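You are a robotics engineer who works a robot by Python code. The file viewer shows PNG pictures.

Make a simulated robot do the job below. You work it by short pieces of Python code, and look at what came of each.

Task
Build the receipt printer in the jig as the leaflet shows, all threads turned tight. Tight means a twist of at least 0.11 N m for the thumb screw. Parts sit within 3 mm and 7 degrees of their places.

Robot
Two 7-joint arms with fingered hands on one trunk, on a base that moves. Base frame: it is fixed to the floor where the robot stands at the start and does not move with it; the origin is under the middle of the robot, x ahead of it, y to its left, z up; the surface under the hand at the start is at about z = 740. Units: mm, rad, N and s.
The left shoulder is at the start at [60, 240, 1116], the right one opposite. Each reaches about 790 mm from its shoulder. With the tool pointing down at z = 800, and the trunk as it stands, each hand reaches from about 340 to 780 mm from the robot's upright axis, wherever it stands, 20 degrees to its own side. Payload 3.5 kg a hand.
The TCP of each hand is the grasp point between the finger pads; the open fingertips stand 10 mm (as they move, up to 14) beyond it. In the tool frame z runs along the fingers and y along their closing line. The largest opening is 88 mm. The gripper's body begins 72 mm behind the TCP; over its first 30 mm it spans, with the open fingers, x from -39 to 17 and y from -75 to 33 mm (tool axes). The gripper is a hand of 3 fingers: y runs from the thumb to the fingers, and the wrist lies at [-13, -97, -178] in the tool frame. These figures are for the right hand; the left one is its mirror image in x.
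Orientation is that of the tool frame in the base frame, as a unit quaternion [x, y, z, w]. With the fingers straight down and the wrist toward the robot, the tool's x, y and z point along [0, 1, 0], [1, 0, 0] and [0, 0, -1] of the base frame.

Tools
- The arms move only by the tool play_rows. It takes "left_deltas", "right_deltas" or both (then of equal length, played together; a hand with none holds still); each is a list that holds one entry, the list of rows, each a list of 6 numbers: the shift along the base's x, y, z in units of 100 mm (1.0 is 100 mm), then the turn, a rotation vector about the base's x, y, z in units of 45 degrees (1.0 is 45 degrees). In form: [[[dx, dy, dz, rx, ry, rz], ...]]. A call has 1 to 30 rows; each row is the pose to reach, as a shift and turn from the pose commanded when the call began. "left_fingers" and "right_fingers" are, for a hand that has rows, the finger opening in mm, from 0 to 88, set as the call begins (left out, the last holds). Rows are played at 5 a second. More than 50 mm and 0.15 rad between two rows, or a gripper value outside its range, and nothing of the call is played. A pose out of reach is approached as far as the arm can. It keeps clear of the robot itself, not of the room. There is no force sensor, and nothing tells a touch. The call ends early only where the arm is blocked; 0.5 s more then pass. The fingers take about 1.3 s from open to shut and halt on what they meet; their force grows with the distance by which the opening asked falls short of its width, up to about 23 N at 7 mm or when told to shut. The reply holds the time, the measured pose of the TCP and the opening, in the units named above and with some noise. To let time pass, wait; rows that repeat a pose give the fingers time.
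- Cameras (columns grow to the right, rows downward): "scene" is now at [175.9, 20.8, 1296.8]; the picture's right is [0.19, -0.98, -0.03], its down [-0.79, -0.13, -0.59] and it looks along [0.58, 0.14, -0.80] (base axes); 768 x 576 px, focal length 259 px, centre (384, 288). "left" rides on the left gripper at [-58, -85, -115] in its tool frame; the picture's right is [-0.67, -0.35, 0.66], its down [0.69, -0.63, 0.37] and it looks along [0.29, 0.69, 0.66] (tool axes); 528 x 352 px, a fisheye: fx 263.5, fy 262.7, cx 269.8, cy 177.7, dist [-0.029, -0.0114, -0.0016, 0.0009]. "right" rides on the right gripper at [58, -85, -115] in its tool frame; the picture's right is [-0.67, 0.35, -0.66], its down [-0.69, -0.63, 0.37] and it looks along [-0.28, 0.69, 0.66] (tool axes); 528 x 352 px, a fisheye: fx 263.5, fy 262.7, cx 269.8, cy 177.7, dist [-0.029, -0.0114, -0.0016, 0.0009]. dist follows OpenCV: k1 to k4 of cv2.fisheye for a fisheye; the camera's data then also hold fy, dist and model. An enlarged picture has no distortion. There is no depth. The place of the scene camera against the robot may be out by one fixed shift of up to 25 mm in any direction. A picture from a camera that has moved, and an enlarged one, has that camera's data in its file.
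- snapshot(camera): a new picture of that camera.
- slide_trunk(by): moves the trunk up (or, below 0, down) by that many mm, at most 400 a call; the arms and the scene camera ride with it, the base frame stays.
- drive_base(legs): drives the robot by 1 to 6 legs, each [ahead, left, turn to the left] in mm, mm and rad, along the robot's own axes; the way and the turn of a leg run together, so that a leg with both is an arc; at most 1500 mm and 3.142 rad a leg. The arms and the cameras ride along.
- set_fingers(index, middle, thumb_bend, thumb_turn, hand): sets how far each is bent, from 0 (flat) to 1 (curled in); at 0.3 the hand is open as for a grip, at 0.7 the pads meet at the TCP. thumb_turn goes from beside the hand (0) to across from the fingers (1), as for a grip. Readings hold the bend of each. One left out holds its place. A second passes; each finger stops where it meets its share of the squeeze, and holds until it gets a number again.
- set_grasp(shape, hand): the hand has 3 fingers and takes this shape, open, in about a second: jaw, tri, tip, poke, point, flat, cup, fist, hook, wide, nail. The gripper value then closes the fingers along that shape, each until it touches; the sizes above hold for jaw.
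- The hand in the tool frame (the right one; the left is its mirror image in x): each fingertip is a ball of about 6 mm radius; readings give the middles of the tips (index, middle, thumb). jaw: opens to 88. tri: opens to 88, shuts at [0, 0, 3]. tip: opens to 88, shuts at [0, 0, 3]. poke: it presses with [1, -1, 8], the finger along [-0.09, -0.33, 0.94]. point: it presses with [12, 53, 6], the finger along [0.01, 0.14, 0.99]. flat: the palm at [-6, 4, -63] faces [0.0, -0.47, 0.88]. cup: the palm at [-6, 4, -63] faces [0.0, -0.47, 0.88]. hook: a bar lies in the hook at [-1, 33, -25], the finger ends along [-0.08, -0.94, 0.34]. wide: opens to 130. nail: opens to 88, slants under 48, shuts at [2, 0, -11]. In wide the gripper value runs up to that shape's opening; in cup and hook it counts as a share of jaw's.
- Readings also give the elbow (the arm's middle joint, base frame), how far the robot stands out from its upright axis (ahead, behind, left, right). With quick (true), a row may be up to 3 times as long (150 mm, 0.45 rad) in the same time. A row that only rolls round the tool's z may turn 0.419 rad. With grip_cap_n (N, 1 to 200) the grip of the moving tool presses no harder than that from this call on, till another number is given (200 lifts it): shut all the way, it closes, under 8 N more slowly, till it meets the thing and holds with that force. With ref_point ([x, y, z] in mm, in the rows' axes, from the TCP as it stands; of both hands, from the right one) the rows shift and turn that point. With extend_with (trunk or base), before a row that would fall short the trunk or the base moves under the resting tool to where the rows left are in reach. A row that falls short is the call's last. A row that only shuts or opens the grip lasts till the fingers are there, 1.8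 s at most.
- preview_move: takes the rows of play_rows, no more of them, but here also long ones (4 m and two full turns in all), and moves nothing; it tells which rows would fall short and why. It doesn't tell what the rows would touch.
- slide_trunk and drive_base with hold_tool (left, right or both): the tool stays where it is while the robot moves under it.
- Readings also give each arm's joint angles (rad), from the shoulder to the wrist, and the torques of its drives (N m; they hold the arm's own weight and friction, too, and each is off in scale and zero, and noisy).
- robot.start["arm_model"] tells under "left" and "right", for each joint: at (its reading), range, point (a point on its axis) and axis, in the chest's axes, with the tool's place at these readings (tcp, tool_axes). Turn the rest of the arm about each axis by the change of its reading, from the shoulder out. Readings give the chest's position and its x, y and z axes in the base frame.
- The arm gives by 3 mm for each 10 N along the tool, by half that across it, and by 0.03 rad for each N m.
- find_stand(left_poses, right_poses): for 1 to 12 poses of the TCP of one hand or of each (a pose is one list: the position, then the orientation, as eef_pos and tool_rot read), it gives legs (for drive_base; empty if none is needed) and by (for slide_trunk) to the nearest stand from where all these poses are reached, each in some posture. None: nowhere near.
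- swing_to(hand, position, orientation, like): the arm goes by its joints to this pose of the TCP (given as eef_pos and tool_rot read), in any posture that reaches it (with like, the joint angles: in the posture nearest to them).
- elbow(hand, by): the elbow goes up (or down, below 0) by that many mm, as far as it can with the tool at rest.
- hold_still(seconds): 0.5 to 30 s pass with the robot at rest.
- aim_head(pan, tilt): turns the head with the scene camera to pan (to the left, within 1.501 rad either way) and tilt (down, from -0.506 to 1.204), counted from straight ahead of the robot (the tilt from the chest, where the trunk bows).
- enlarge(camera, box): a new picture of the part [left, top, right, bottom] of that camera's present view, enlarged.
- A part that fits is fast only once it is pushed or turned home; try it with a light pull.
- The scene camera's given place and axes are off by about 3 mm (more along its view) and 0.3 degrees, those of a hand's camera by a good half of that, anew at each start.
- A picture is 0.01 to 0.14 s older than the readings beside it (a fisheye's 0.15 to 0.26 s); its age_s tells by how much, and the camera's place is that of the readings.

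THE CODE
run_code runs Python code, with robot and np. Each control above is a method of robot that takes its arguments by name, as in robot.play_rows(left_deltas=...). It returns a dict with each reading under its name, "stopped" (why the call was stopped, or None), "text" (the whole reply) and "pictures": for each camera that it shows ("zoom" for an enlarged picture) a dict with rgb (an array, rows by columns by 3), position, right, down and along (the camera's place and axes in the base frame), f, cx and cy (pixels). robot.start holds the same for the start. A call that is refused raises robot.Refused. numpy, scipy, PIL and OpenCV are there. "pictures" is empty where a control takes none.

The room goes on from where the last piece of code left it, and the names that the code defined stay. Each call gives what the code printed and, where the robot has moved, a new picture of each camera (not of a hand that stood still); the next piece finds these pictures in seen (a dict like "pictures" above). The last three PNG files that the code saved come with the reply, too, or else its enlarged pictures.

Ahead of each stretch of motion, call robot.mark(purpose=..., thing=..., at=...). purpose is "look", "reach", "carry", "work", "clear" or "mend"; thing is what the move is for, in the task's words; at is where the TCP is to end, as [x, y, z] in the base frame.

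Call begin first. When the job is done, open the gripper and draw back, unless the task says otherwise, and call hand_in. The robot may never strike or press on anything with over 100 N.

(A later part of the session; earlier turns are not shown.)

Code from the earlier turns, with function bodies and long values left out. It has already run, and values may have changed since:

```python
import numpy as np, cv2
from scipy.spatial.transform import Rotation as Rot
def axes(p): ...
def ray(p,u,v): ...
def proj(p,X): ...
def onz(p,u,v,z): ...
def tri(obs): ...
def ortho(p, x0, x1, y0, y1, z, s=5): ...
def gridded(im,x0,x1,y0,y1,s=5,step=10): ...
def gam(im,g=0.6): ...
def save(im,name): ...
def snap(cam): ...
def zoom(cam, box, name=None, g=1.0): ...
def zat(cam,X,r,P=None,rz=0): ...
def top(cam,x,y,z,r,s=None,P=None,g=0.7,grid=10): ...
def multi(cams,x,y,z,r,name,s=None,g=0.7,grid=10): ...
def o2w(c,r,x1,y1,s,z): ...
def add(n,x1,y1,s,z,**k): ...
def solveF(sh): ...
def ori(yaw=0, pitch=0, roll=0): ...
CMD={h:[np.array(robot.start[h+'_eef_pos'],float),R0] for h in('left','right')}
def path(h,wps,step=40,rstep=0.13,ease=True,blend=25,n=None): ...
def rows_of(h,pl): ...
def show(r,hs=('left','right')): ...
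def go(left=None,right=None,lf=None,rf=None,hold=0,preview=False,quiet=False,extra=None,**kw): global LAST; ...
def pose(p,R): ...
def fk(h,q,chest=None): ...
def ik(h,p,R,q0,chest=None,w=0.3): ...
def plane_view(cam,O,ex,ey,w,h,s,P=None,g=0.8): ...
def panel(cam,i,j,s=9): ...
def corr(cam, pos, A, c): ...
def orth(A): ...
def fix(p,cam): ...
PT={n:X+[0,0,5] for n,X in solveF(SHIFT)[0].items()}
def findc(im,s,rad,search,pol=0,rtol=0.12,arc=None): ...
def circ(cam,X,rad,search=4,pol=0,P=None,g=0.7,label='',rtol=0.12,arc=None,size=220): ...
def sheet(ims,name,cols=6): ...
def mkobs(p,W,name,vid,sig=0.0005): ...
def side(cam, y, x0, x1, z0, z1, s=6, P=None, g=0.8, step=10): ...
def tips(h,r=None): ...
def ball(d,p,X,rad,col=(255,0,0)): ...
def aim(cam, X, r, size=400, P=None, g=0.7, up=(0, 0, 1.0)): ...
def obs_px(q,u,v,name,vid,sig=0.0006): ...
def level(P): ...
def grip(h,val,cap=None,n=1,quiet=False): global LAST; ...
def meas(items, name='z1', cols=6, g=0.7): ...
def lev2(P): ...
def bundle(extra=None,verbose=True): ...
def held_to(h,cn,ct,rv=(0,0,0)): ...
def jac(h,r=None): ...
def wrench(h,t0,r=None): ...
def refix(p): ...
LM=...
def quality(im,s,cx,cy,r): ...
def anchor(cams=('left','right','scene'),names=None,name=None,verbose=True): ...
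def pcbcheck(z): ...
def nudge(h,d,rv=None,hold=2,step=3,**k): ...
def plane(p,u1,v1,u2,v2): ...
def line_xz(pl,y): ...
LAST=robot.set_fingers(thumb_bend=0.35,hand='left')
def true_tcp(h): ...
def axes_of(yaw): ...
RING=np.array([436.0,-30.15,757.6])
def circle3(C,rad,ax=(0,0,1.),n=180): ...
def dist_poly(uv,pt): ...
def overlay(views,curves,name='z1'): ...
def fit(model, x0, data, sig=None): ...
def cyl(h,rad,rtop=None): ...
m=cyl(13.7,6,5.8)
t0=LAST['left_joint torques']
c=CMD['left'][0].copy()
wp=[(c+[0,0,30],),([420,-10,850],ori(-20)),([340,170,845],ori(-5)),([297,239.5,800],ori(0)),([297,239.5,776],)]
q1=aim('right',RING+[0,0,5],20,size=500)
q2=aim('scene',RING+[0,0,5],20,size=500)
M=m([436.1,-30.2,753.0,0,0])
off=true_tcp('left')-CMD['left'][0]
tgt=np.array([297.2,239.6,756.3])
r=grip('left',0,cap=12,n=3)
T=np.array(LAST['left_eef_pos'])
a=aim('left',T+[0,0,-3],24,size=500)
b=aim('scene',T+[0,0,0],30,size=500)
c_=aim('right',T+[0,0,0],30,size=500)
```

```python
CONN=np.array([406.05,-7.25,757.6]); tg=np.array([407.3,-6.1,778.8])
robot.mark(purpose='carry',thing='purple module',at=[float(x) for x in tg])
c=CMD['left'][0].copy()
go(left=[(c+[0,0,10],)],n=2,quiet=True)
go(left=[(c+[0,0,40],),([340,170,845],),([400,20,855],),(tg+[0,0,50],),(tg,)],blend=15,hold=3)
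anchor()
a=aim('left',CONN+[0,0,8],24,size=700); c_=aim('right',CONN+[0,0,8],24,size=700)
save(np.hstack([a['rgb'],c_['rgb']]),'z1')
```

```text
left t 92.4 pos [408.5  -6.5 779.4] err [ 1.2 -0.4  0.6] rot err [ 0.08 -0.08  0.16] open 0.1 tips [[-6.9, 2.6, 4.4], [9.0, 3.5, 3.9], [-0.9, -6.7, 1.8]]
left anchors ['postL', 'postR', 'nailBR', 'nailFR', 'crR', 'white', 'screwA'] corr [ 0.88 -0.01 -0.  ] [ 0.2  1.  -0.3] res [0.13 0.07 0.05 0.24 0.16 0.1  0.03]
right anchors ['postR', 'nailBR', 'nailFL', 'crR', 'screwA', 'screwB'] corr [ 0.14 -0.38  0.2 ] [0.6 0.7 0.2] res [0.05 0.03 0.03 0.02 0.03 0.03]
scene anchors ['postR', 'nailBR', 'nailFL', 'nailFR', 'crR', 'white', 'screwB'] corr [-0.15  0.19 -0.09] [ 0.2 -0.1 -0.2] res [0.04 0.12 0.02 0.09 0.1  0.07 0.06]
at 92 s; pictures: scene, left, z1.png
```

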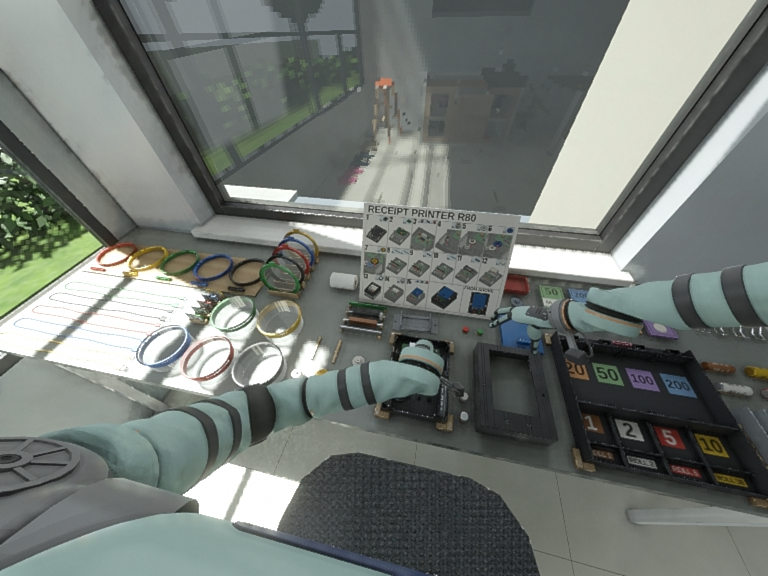

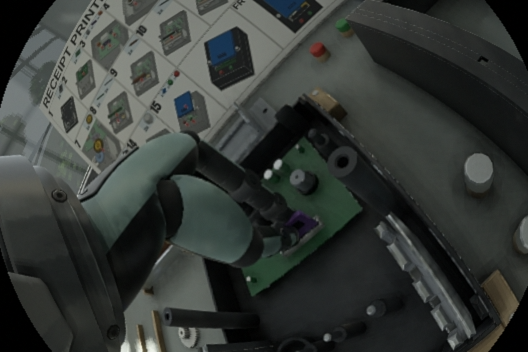

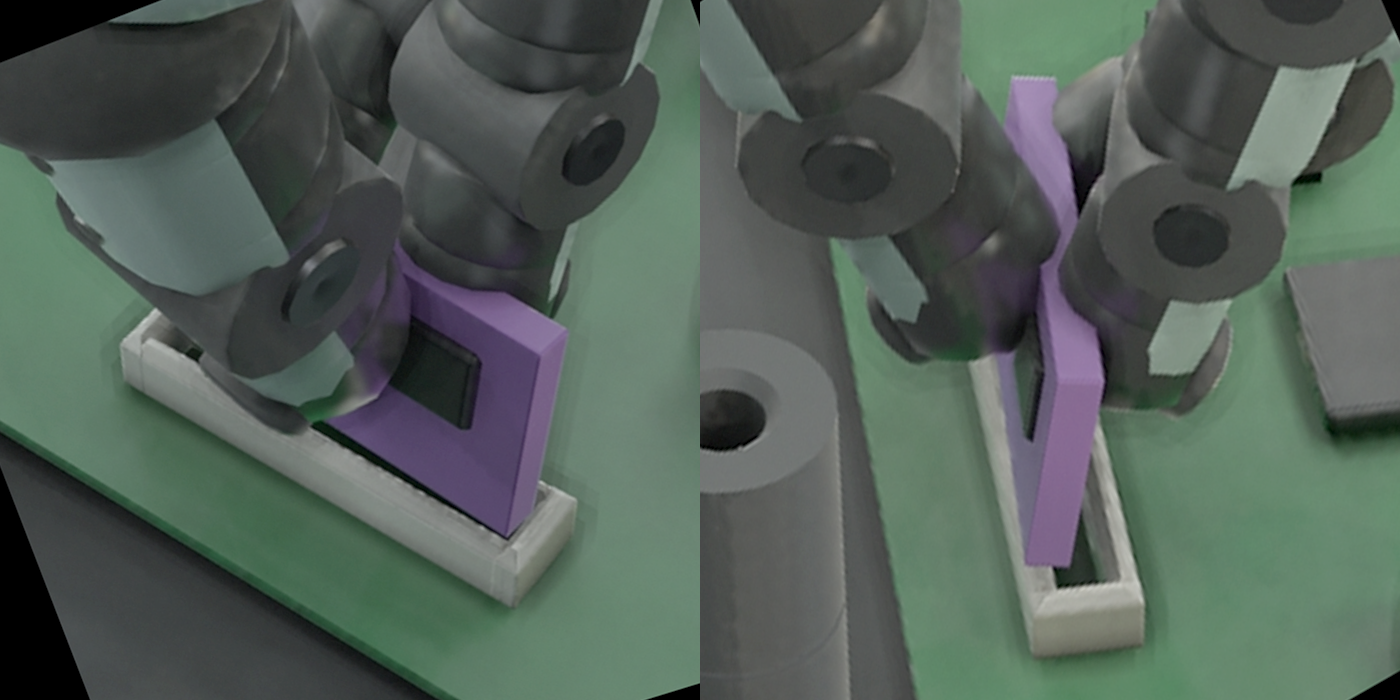

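```python
def boxm(dx,dy,h=None):
    # x: bottom centre (3), rotation in degrees (3), [height]
    def m(x):
        R=Rot.from_rotvec(np.radians(x[3:6])); H=h if h is not None else x[6]; o_={}
        for a_,sx in(('n',-1),('f',1)):
            for b_,sy in(('l',1),('r',-1)):
                for c__,sz in(('b',0),('t',1)): o_[a_+b_+c__]=np.array(x[:3])+R.apply([sx*dx/2,sy*dy/2,sz*H])
        for k in('n','f'):
            for z in('b','t'): o_[k+z]=np.array([o_[k+'l'+z],o_[k+'r'+z]])
        for k in('l','r'):
            for z in('b','t'): o_[k+z]=np.array([o_['n'+k+z],o_['f'+k+z]])
        o_['wire']=np.array([o_[k] for k in 'nlb nrb frb flb nlb nlt nrt frt flt nlt nrt nrb frb frt flt flb'.split()])
        return o_
    return m
def rect(C,dx,dy): return np.array([np.array(C)+[a_*dx/2,b_*dy/2,0] for a_,b_ in((-1,-1),(-1,1),(1,1),(1,-1),(-1,-1))])
mm=boxm(3,30)
x=fit(mm,[406,-7,761,0,5,0,17],[(a,'nrt',[(540,355)]),(a,'frt',[(566,328)]),(a,'nrb',[(508,537)]),(a,'frb',[(533,513)]),(a,'nb',[(330,426)]),(c_,'nrt',[(358,377)]),(c_,'frt',[(403,377)]),(c_,'nrb',[(325,563)]),(c_,'frb',[(371,565)]),(c_,'nlt',[(312,77)]),(c_,'flt',[(356,77)])])
overlay([a,c_],[(mm(x)['wire'],'red'),(rect(CONN,7.7,34.6),'yellow'),(rect(CONN-[0,0,4.9],7.7,34.6),'yellow')])
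```

```text
fit [404.17  -8.3  761.13  -0.62   7.23  -3.62  17.31] res px [-1. -2.  1.  0. -1. -0.  0. -1.  2. -1. -0.  0.  1.  0.  2. -2.  1.  0. -0. -1.  1.]
at 92 s; pictures: z1.png
```

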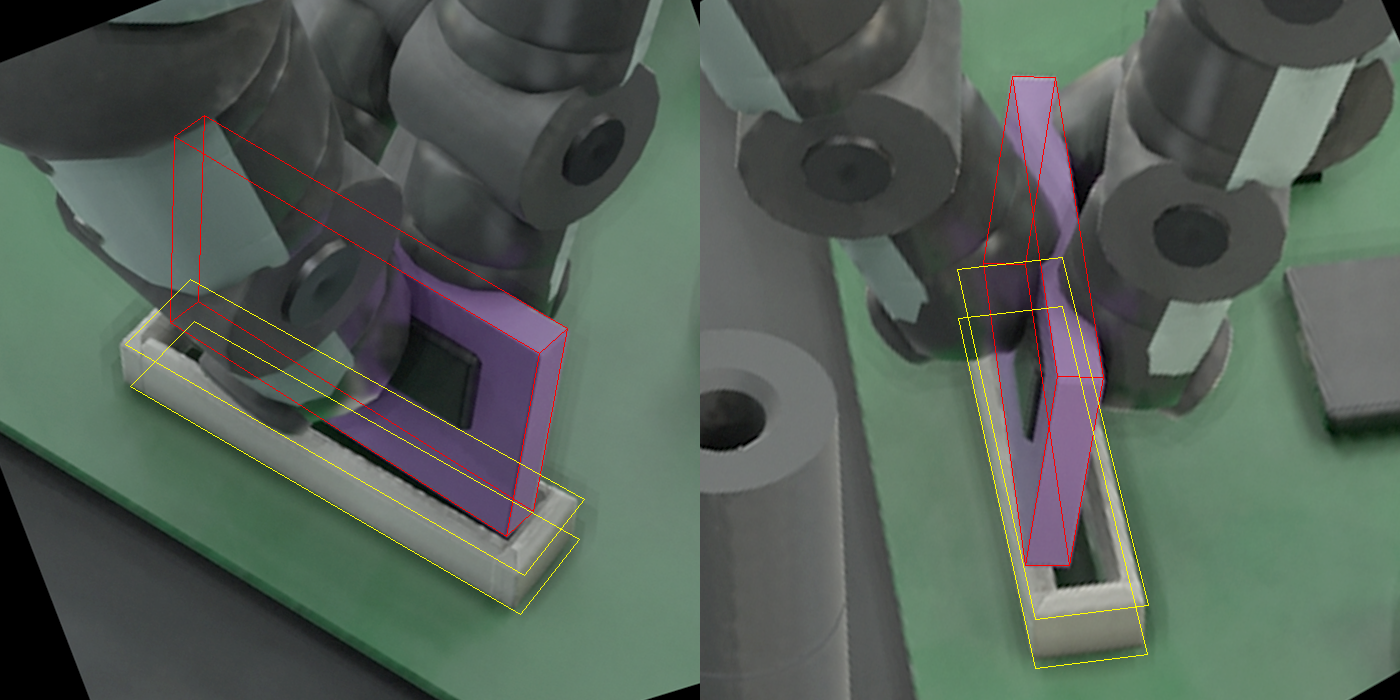

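```python
mc=boxm(7.7,34.6,4.9)
xc=fit(mc,[406,-7.2,752.7,0,0,0],[(a,'nlb',[(124,383)]),(a,'nrb',[(514,606)]),(a,'frb',[(574,535)]),(c_,'nrb',[(333,657)]),(c_,'frb',[(443,643)])],sig=np.array([5,5,5,.5,.5,1.]))
o,raw=meas([('buzz',np.array([436,-30,767.]),1.2,1,['left','right'],2),('cap2',np.array([462,-22.2,762.7]),4,-1,['left','right'],2)],name='z2')
save(side('right',-49.2,385,485,745,770,s=12,g=0.7,step=5),'z1')
```

```text
fit [405.84  -6.81 753.23  -0.31   0.06   0.15] res px [-0. -1.  1.  2. -0. -2. -1.  0.  1.  0. -0.  0.  0. -1.  0.  0.]
buzz tri [435.95 -29.79 767.07] [0.0, 0.0] | at z 767.0 l(436.01 -29.77 r1.19) r(435.97 -29.72 r1.18)
cap2 tri [462.02 -21.81 762.8 ] [0.0, 0.0] | at z 762.7 l(462.12 -21.78 r4.00) r(462.06 -21.72 r3.97)
at 92 s; pictures: z2.png, z1.png
```

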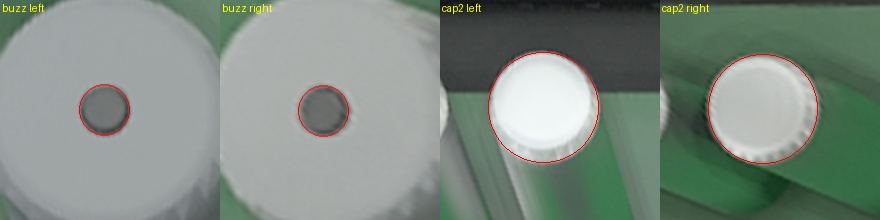

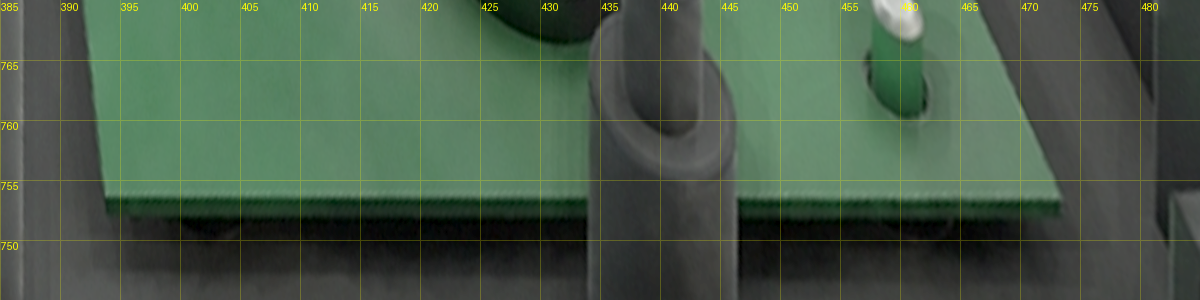

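```python
CONN=np.array([405.85,-6.8,758.0])
def undo(x): return np.degrees(Rot.from_rotvec(np.radians(x)).inv().as_rotvec())
p,R=held_to('left',x[:3],[405.85,-6.8,760.2],undo(x[3:6]))
r=go(left=[(p,R)],step=3,rstep=0.05,hold=3)
anchor(('left','right'),verbose=False)
a=aim('left',CONN+[0,0,8],24,size=700); c_=aim('right',CONN+[0,0,8],24,size=700)
overlay([a,c_],[(mm(np.array([405.85,-6.8,760.2,0,0,0,17.3]))['wire'],'red'),(rect(CONN-[0,0,4.9],7.7,34.6),'yellow')])
```

```text
left t 94.1 pos [405.1  -4.5 777.4] err [-1.4  0.1 -0.9] rot err [-0.07  0.01  0.19] open 0.1 tips [[-6.9, 2.6, 4.4], [9.0, 3.5, 3.9], [-0.9, -6.7, 1.8]]
at 94 s; pictures: scene, left, z1.png
```

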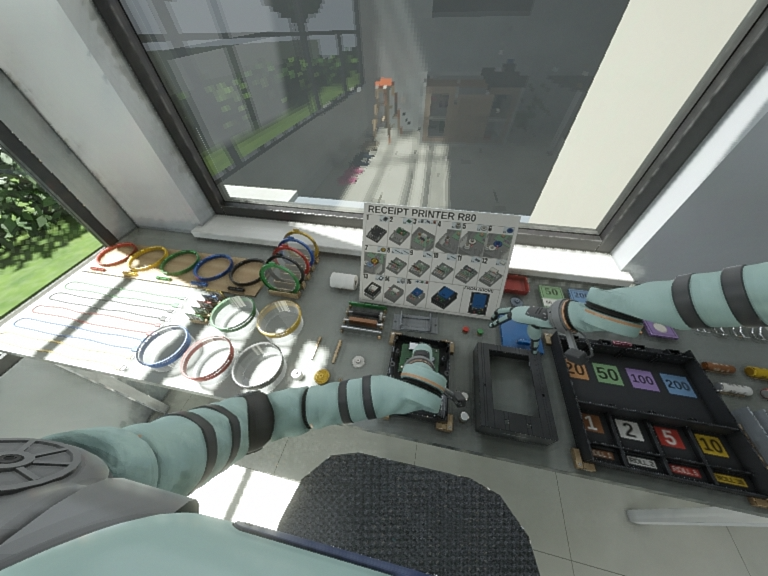

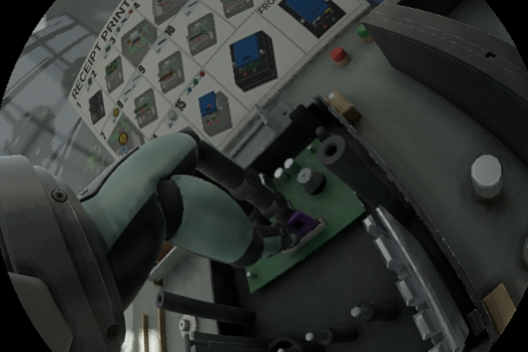

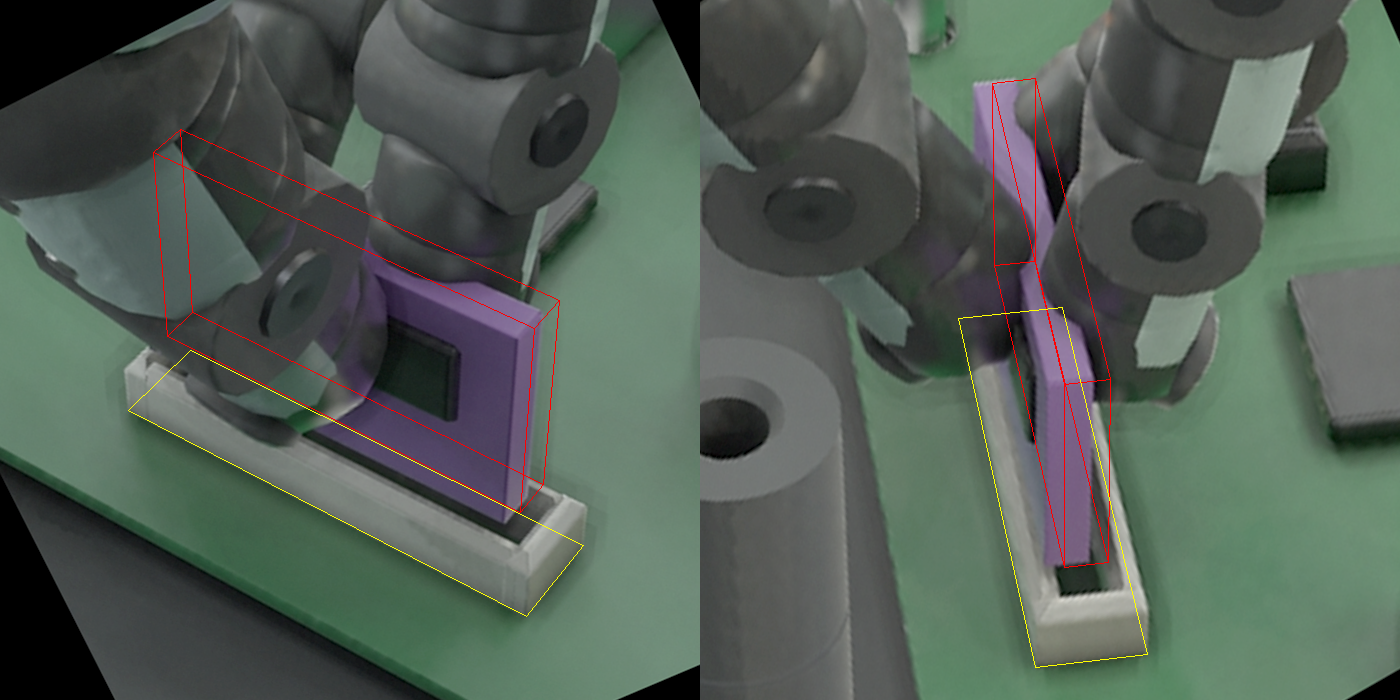

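```python
PT['buzz']=o['buzz'].copy(); LM['buzz']=(1.2,1); PT['cap2']=o['cap2'].copy(); LM['cap2']=(4,-1)
x=fit(mm,[405,-7,760,0,0,0,17.3],[(a,'nrt',[(516,338)]),(a,'frt',[(541,313)]),(a,'nrb',[(505,523)]),(c_,'nrt',[(348,381)]),(c_,'frt',[(392,377)]),(c_,'nrb',[(345,564)]),(c_,'frb',[(389,561)]),(c_,'nlt',[(275,85)])],sig=np.array([9,9,9,3,3,3,.1]))
def keep(h,pts): P=snap(h); return (np.asarray(pts,float)-P['position'])@axes(P).T
def now(h,k): P=snap(h); return k@axes(P)+P['position']
K=keep('left',[x[:3]])
t0=LAST['left_joint torques']
d=np.r_[CONN[:2]-x[:2],-0.8]; r=nudge('left',d)
anchor(('left',),verbose=False); print(now('left',K).round(2),CONN)
```

```text
fit [404.63  -6.23 759.79  -0.45   0.4    0.1   17.26] res px [-0. -1. -0. -3. -1. -1. -2.  1.  0.  0.  0.  3.  0.  0. -0. -0. -0.  0. -0. -0.  0.  0. -1.]
left t 94.9 pos [407.7  -6.  777. ] err [-0.1 -0.8 -0.5] rot err [-0.06  0.17  0.03] open 0.1 tips [[-6.1, 3.1, 3.4], [9.0, 3.5, 3.9], [-0.9, -6.7, 1.8]]
   torques [7.73, -1.9, 2.8, 4.71, -0.36, -0.19, 0.08]
[[405.65  -6.9  759.11]] [405.85  -6.8  758.  ]
at 95 s; pictures: scene, 1150_zoom.png, 1151_zoom.png, 1152_zoom.png
```

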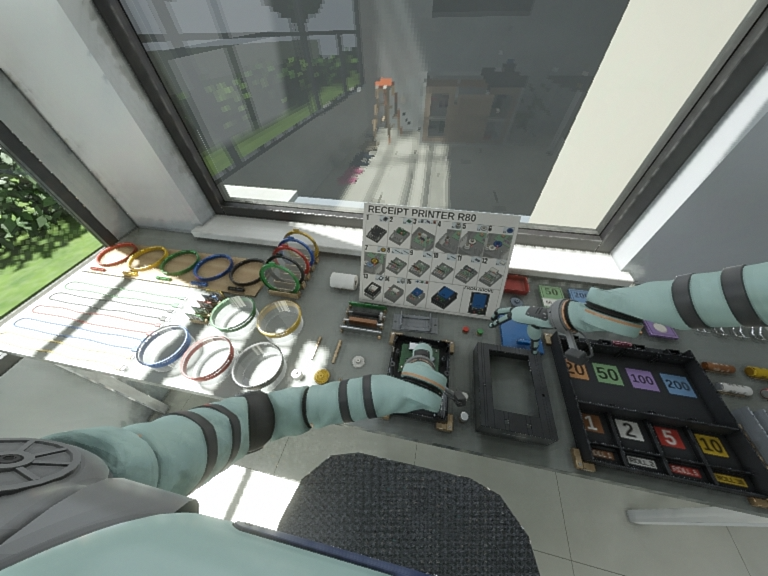

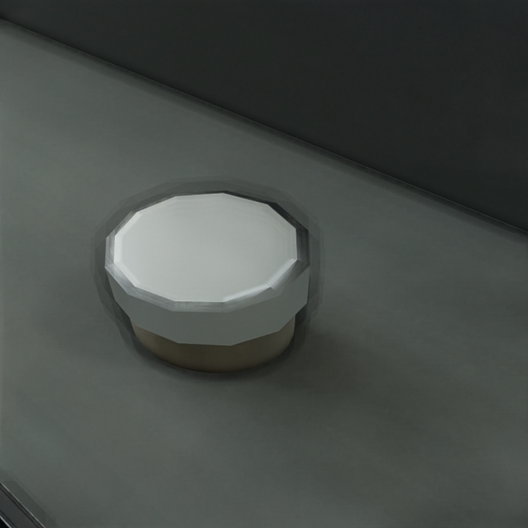

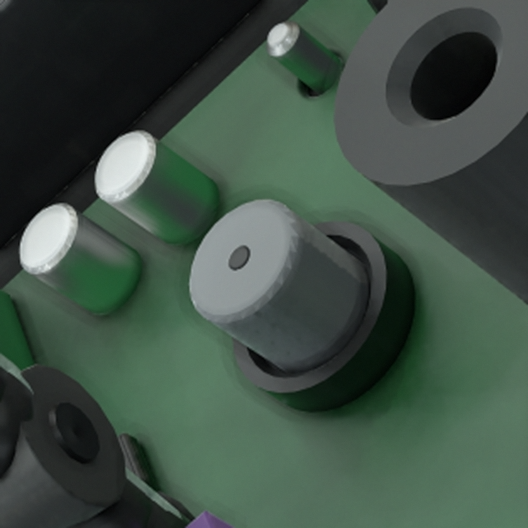

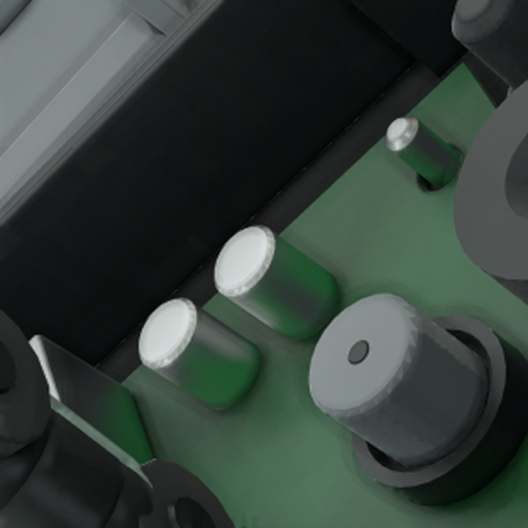

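```python
robot.mark(purpose='work',thing='purple module',at=[407.7,-5.3,770])
t0=LAST['left_joint torques']; c=CMD['left'][0].copy()
r=go(left=[(c+[0.1,0,-4.5],)],step=1.5,ease=False,hold=1); w=wrench('left',t0); print(w)
if w[1][2]<3.5:
    r=go(left=[(c+[0.1,0,-12.5],)],step=2,ease=False,hold=2); print('press',wrench('left',t0))
anchor(('left','right'),verbose=False); print(now('left',K).round(2))
a=aim('left',CONN+[0,0,5],24,size=600); c_=aim('right',CONN+[0,0,5],24,size=600)
overlay([a,c_],[(mm(np.array([405.85,-6.8,753.1,0,0,0,17.3]))['wire'],'red'),(rect(CONN-[0,0,4.9],7.7,34.6),'yellow')])
```

```text
left t 96.0 pos [406.2  -5.7 774.8] err [-1.7 -0.5  1.8] rot err [-0.14 -0.08  0.11] open 0.1 tips [[-5.3, 4.1, 3.8], [9.3, 2.9, 3.6], [-1.8, -5.5, 2.2]]
(array([ 0.54,  1.41,  5.43, -0.27, -0.18, -0.19]), array([ 1.4, -0. ,  5.3]))
[[405.68  -6.91 757.56]]
at 96 s; pictures: scene, z1.png
```

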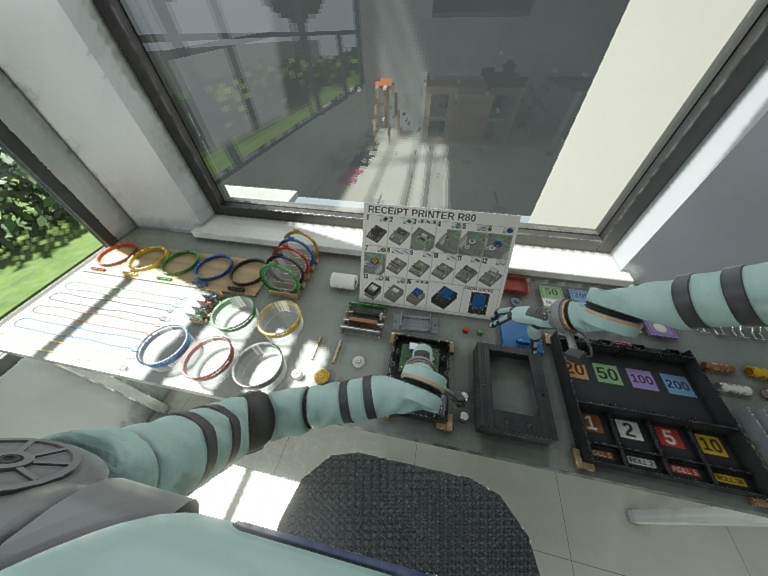

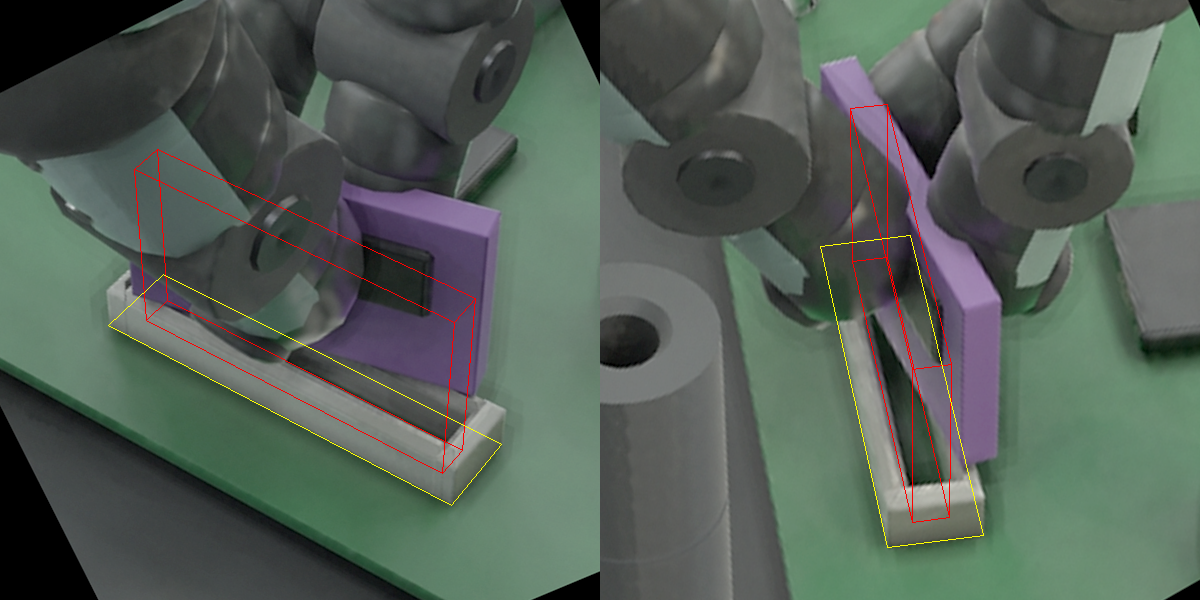

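```python
robot.mark(purpose='mend',thing='purple module',at=[407.7,-5.3,779])
print(LAST['left_bend'])
r=go(left=[(c+[0.1,0,2],)],step=3.5,ease=False); print(LAST['left_bend'])
def bends(h,i,m_,t):
    global LAST
    LAST=robot.set_fingers(index=i,middle=m_,thumb_bend=t,hand=h); show(LAST,[h]); print(LAST[h+'_bend'])
bends('left',0.715,0.705,0.70)
anchor(('left','right'),verbose=False)
a=aim('left',CONN+[0,0,8],24,size=700); c_=aim('right',CONN+[0,0,8],24,size=700)
overlay([a,c_],[(mm(np.array([405.85,-6.8,761,0,0,0,17.3]))['wire'],'red'),(rect(CONN-[0,0,4.9],7.7,34.6),'yellow')])
```

```text
[0.7, 0.71, 0.69, 1.0]
left t 96.9 pos [405.7  -5.4 779.4] err [-2.2 -0.2 -0.1] rot err [ 0.02 -0.08  0.12] open 0.1 tips [[-5.3, 4.1, 3.8], [9.3, 2.9, 3.6], [-1.8, -5.5, 2.2]]
[0.7, 0.71, 0.69, 1.0]
left t 98.2 pos [405.8  -5.4 779.2] err [-2.1 -0.2 -0.3] rot err [0.02 0.25 0.03] open 4.1 tips [[-4.6, 9.1, 5.0], [9.0, 2.6, 2.9], [2.4, -9.5, 1.8]]
[0.66, 0.71, 0.66, 1.0]
at 98 s; pictures: scene, left, z1.png
```

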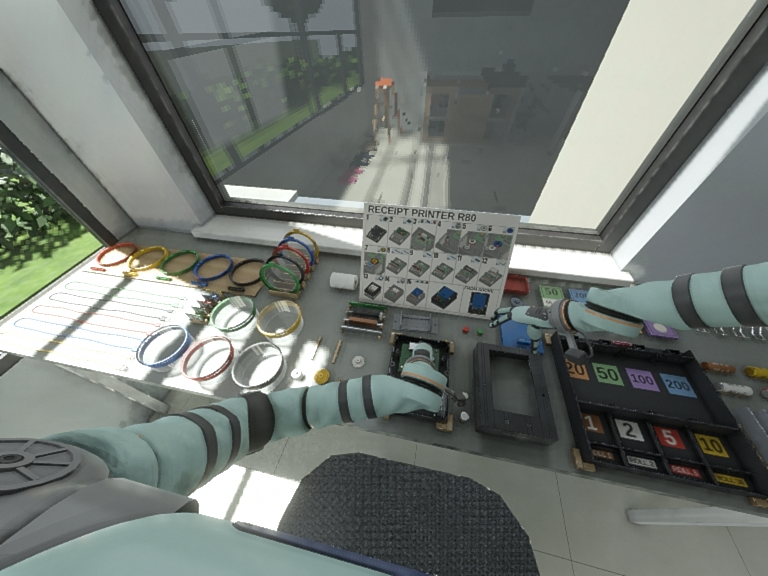

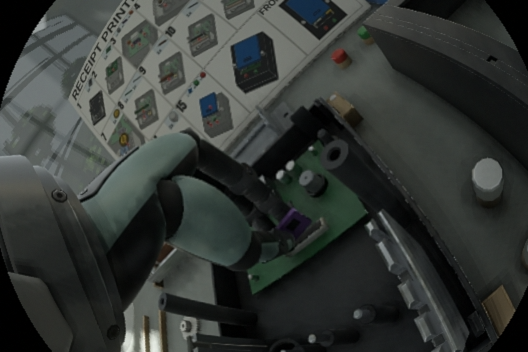

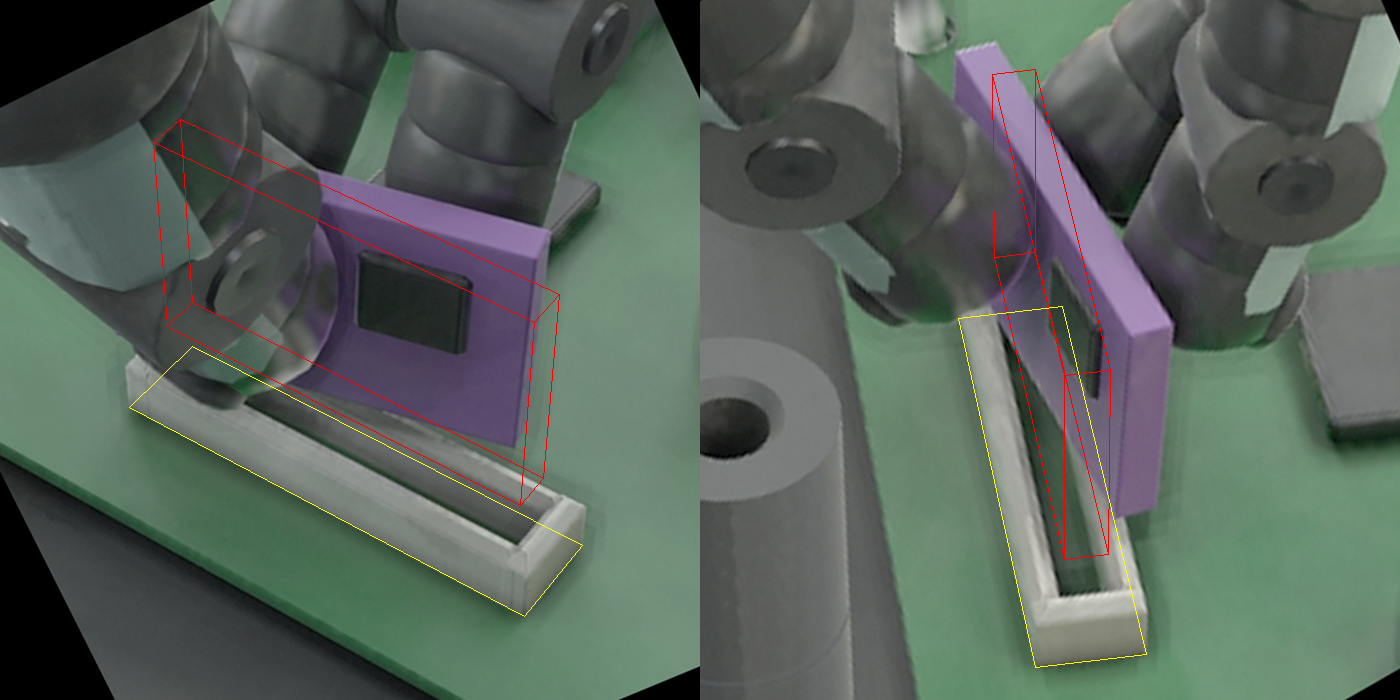

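```python
x=fit(mm,[406,-6,761,0,0,12,17.3],[(a,'nrt',[(532,259)]),(a,'frt',[(550,230)]),(a,'nrb',[(515,446)]),(a,'nb',[(330,395)]),(c_,'nrt',[(430,335)]),(c_,'frt',[(472,329)]),(c_,'nrb',[(416,517)]),(c_,'frb',[(457,508)]),(c_,'nlt',[(256,52)]),(c_,'flt',[(297,43)])],sig=np.array([9,9,9,9,9,9,.1]))
p,R=held_to('left',x[:3],[405.85,-6.8,759.8],undo(x[3:6]))
robot.mark(purpose='carry',thing='purple module',at=[float(v) for v in p])
r=go(left=[(p,R)],step=3,rstep=0.06,hold=3)
anchor(('left','right'),verbose=False)
a=aim('left',CONN+[0,0,8],24,size=700); c_=aim('right',CONN+[0,0,8],24,size=700)
overlay([a,c_],[(mm(np.array([405.85,-6.8,759.8,0,0,0,17.3]))['wire'],'red'),(rect(CONN-[0,0,4.9],7.7,34.6),'yellow')])
```

```text
fit [406.42  -3.83 761.28   0.54   2.29  13.49  17.27] res px [ 3.  0. -1.  1. -1.  2.  1. -0. -0.  0. -5.  0.  2.  0. -1.  0.  0. -0. -0.  0.  0.  0.  0.  1.  0. -1.]
left t 100.5 pos [405.8  -7.4 777.9] err [-0.5  0.3 -0.1] rot err [ 0.33 -0.09  0.25] open 2.4 tips [[-4.8, 9.6, 3.2], [8.8, 6.7, 3.3], [0.5, -5.8, 2.5]]
at 101 s; pictures: scene, left, z1.png
```

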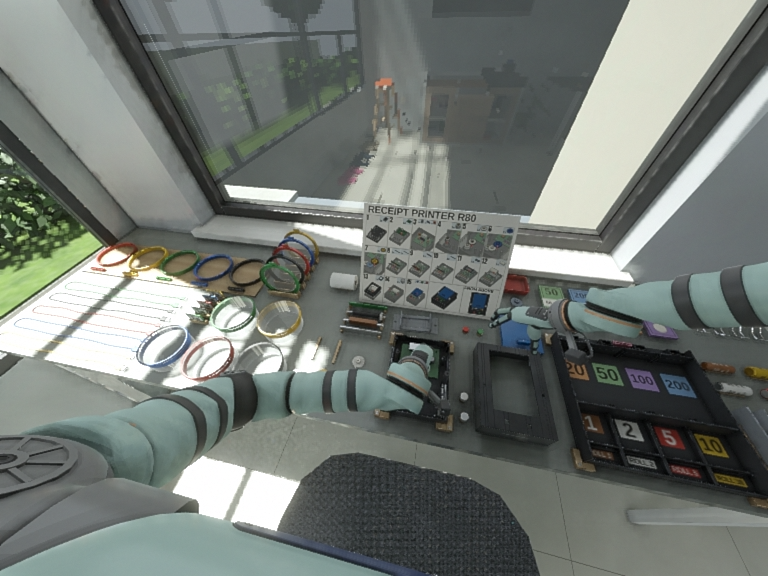

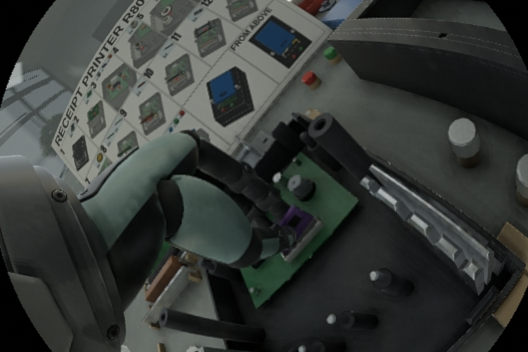

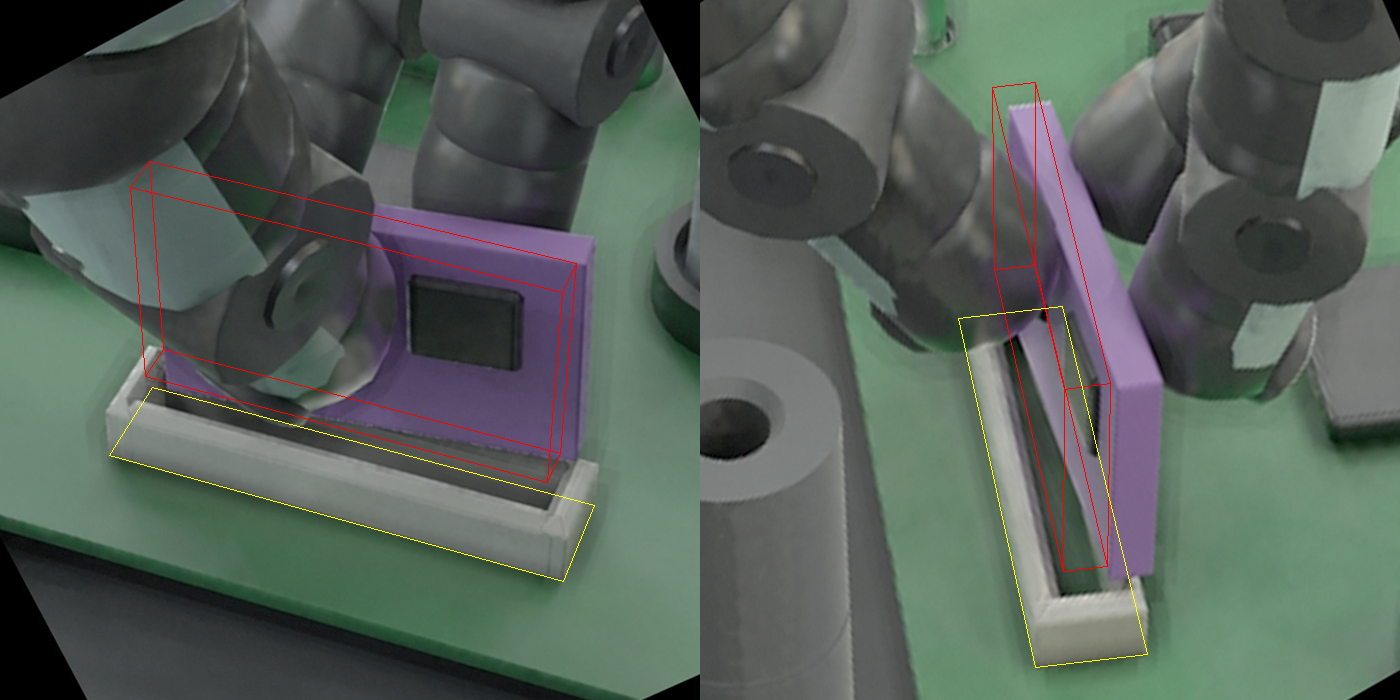

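```python
print(LAST['left_bend'])
x=fit(mm,[408,-7,760,0,0,4,17.3],[(a,'nrt',[(585,263)]),(a,'frt',[(594,238)]),(a,'nrb',[(577,463)]),(a,'nlb',[(166,386)]),(c_,'nrt',[(416,390)]),(c_,'frt',[(462,384)]),(c_,'nrb',[(409,580)]),(c_,'frb',[(454,574)]),(c_,'nlt',[(309,106)]),(c_,'flt',[(352,101)])],sig=np.array([9,9,9,9,9,9,.1]))
p,R=held_to('left',x[:3],[405.85,-6.8,759.5],undo(x[3:6]))
r=go(left=[(p,R)],step=3,rstep=0.06,hold=3); print(LAST['left_bend'])
def modlook(z):
    global a,c_
    anchor(('left','right'),verbose=False)
    a=aim('left',CONN+[0,0,8],24,size=700); c_=aim('right',CONN+[0,0,8],24,size=700)
    overlay([a,c_],[(mm(np.array([405.85,-6.8,z,0,0,0,17.3]))['wire'],'red'),(rect(CONN-[0,0,4.9],7.7,34.6),'yellow')])
modlook(759.5)
```

```text
[0.64, 0.69, 0.68, 1.0]
fit [407.63  -7.9  759.03  -2.19   1.48   4.24  17.29] res px [-0.  2.  1. -1. -1. -3.  1.  1.  1.  1. -1. -0.  1.  1. -1. -0.  1. -0. -0. -1. -0. -0. -0. -0.  0.  0. -0.]
left t 102.2 pos [403.8  -8.2 777.9] err [-0.2 -1.  -0.5] rot err [-0.07 -0.03  0.15] open 5.0 tips [[-4.5, 11.7, 5.1], [9.2, 6.2, 3.7], [1.5, -8.0, 3.5]]
[0.63, 0.7, 0.7, 1.0]
at 102 s; pictures: scene, left, z1.png
```

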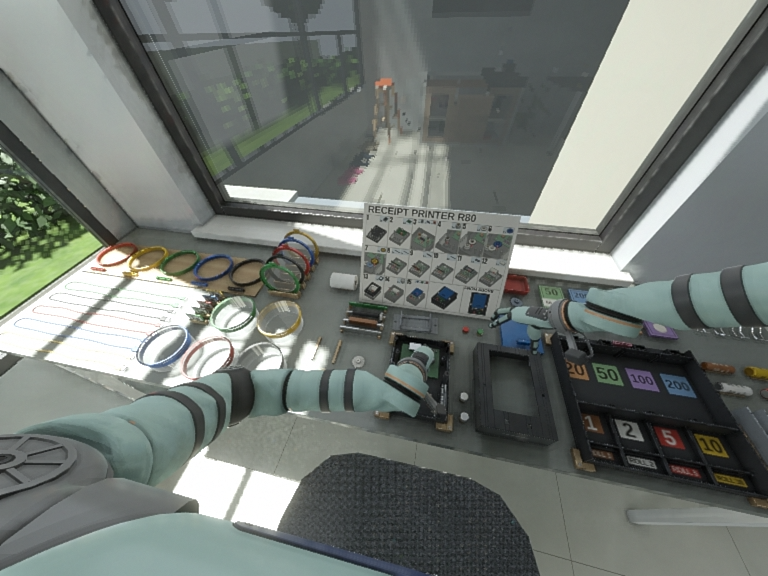

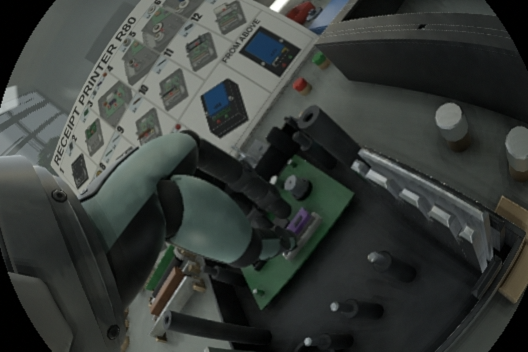

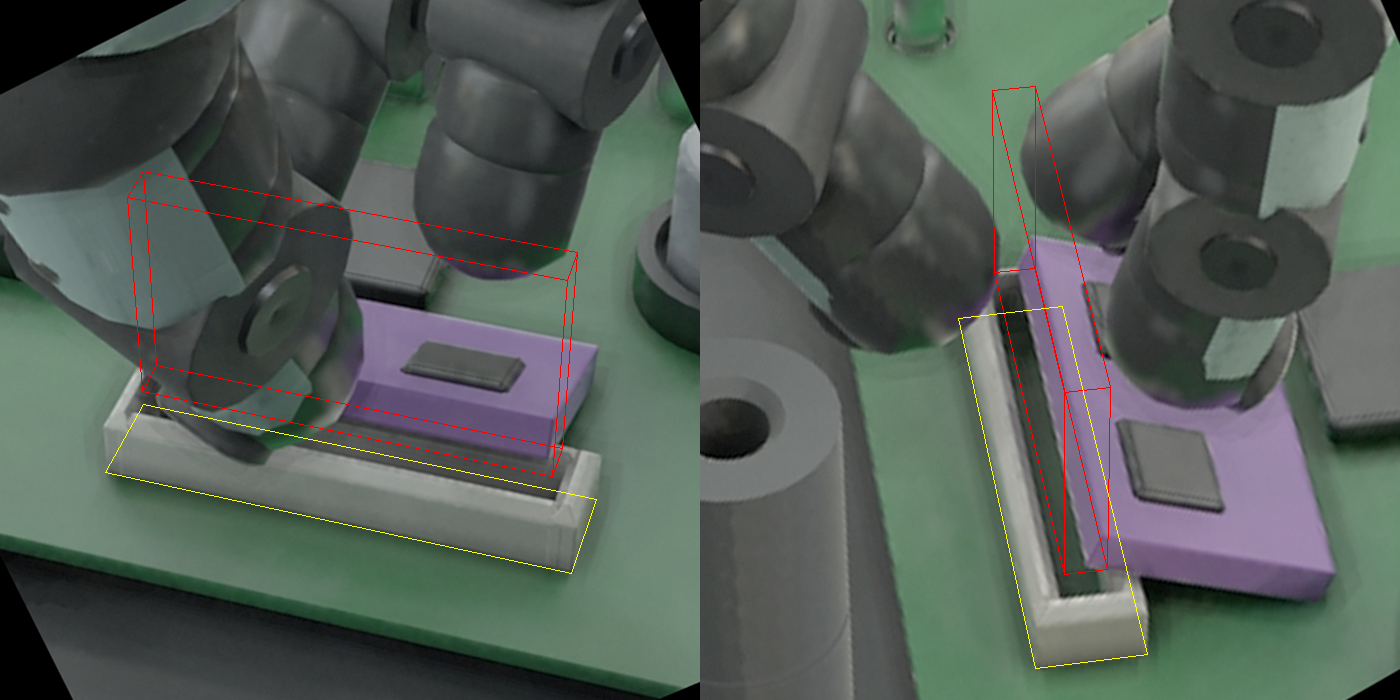

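```python
robot.mark(purpose='mend',thing='purple module',at=[416,-7,812])
c=CMD['left'][0].copy()
wp=[(c+[0,0,22],),([412,-7,812],ori(-45)),([416,-7,812],ori(-90))]
go(left=wp,blend=6,preview=True)
go(left=wp[:1],lf=42,n=3)
go(left=wp[1:],blend=6)
LAST=robot.set_grasp(shape='nail',hand='left'); show(LAST,['left'])
r=grip('left',42,n=2)
anchor()
C=np.array([416,-7,757.])
a=aim('left',C,28,size=500); b=aim('scene',C,28,size=500); c_=aim('right',C,28,size=500)
save(np.hstack([a['rgb'],b['rgb'],c_['rgb']]),'z1')
T=np.array(LAST['left_eef_pos'])
save(np.hstack([aim(k,T+[0,0,20],65,size=500)['rgb'] for k in('left','scene','right')]),'z2')
```

```text
13 every row is in reach
left fingertips at the last pose, as now bent (base frame): [[410.0, -19.0, 807.0], [424.0, -13.0, 809.0], [416.0, 0.0, 809.0]]
left t 103.3 pos [404.2  -7.2 799.9] err [ 0.2 -0.  -0.5] rot err [-0.07 -0.03  0.15] open 39.9 tips [[-4.4, 26.2, 4.4], [8.7, 27.2, 2.9], [-0.5, -28.5, 3.0]]
left t 106.1 pos [415.9  -6.4 810.9] err [-0.1  0.6 -1.1] rot err [0.23 0.23 0.  ] open 40.4 tips [[-4.4, 26.2, 4.4], [8.7, 27.2, 2.9], [-0.5, -28.5, 3.0]]
left t 107.0 pos [416.1  -6.3 810.9] err [ 0.1  0.7 -1.1] rot err [0.23 0.23 0.11] open 77.2 tips [[0.5, 48.7, 2.0], [7.2, -3.4, -36.8], [-0.5, -48.5, 1.3]]
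left t 108.8 pos [416.1  -6.3 810.9] err [ 0.1  0.7 -1.1] rot err [0.23 0.23 0.11] open 42.5 tips [[-0.5, 27.4, -10.5], [6.6, -2.8, -39.4], [0.6, -27.9, -11.4]]
left anchors ['postL', 'postR', 'screwA', 'buzz', 'cap2'] corr [ 0.43 -1.01 -1.82] [-0.1  0.1 -0.4] res [0.07 0.09 0.22 0.11 0.07]
right anchors ['postL', 'postR', 'nailBR', 'nailFL', 'nailFR', 'crR', 'white', 'screwA', 'screwB', 'buzz', 'cap2'] corr [ 0.05 -0.45  0.11] [0.7 0.8 0.1] res [0.06 0.05 0.02 0.01 0.1  0.05 0.03 0.04 0.2  0.1  0.09]
scene anchors ['postL', 'postR', 'nailBR', 'nailFL', 'nailFR', 'crR', 'white', 'blue', 'screwA', 'screwB', 'buzz'] corr [-0.    0.3   0.01] [ 0.2 -0.2 -0.2] res [0.05 0.03 0.13 0.04 0.14 0.1  0.05 0.07 0.03 0.05 0.17]
at 109 s; pictures: scene, left, z1.png, z2.png
```

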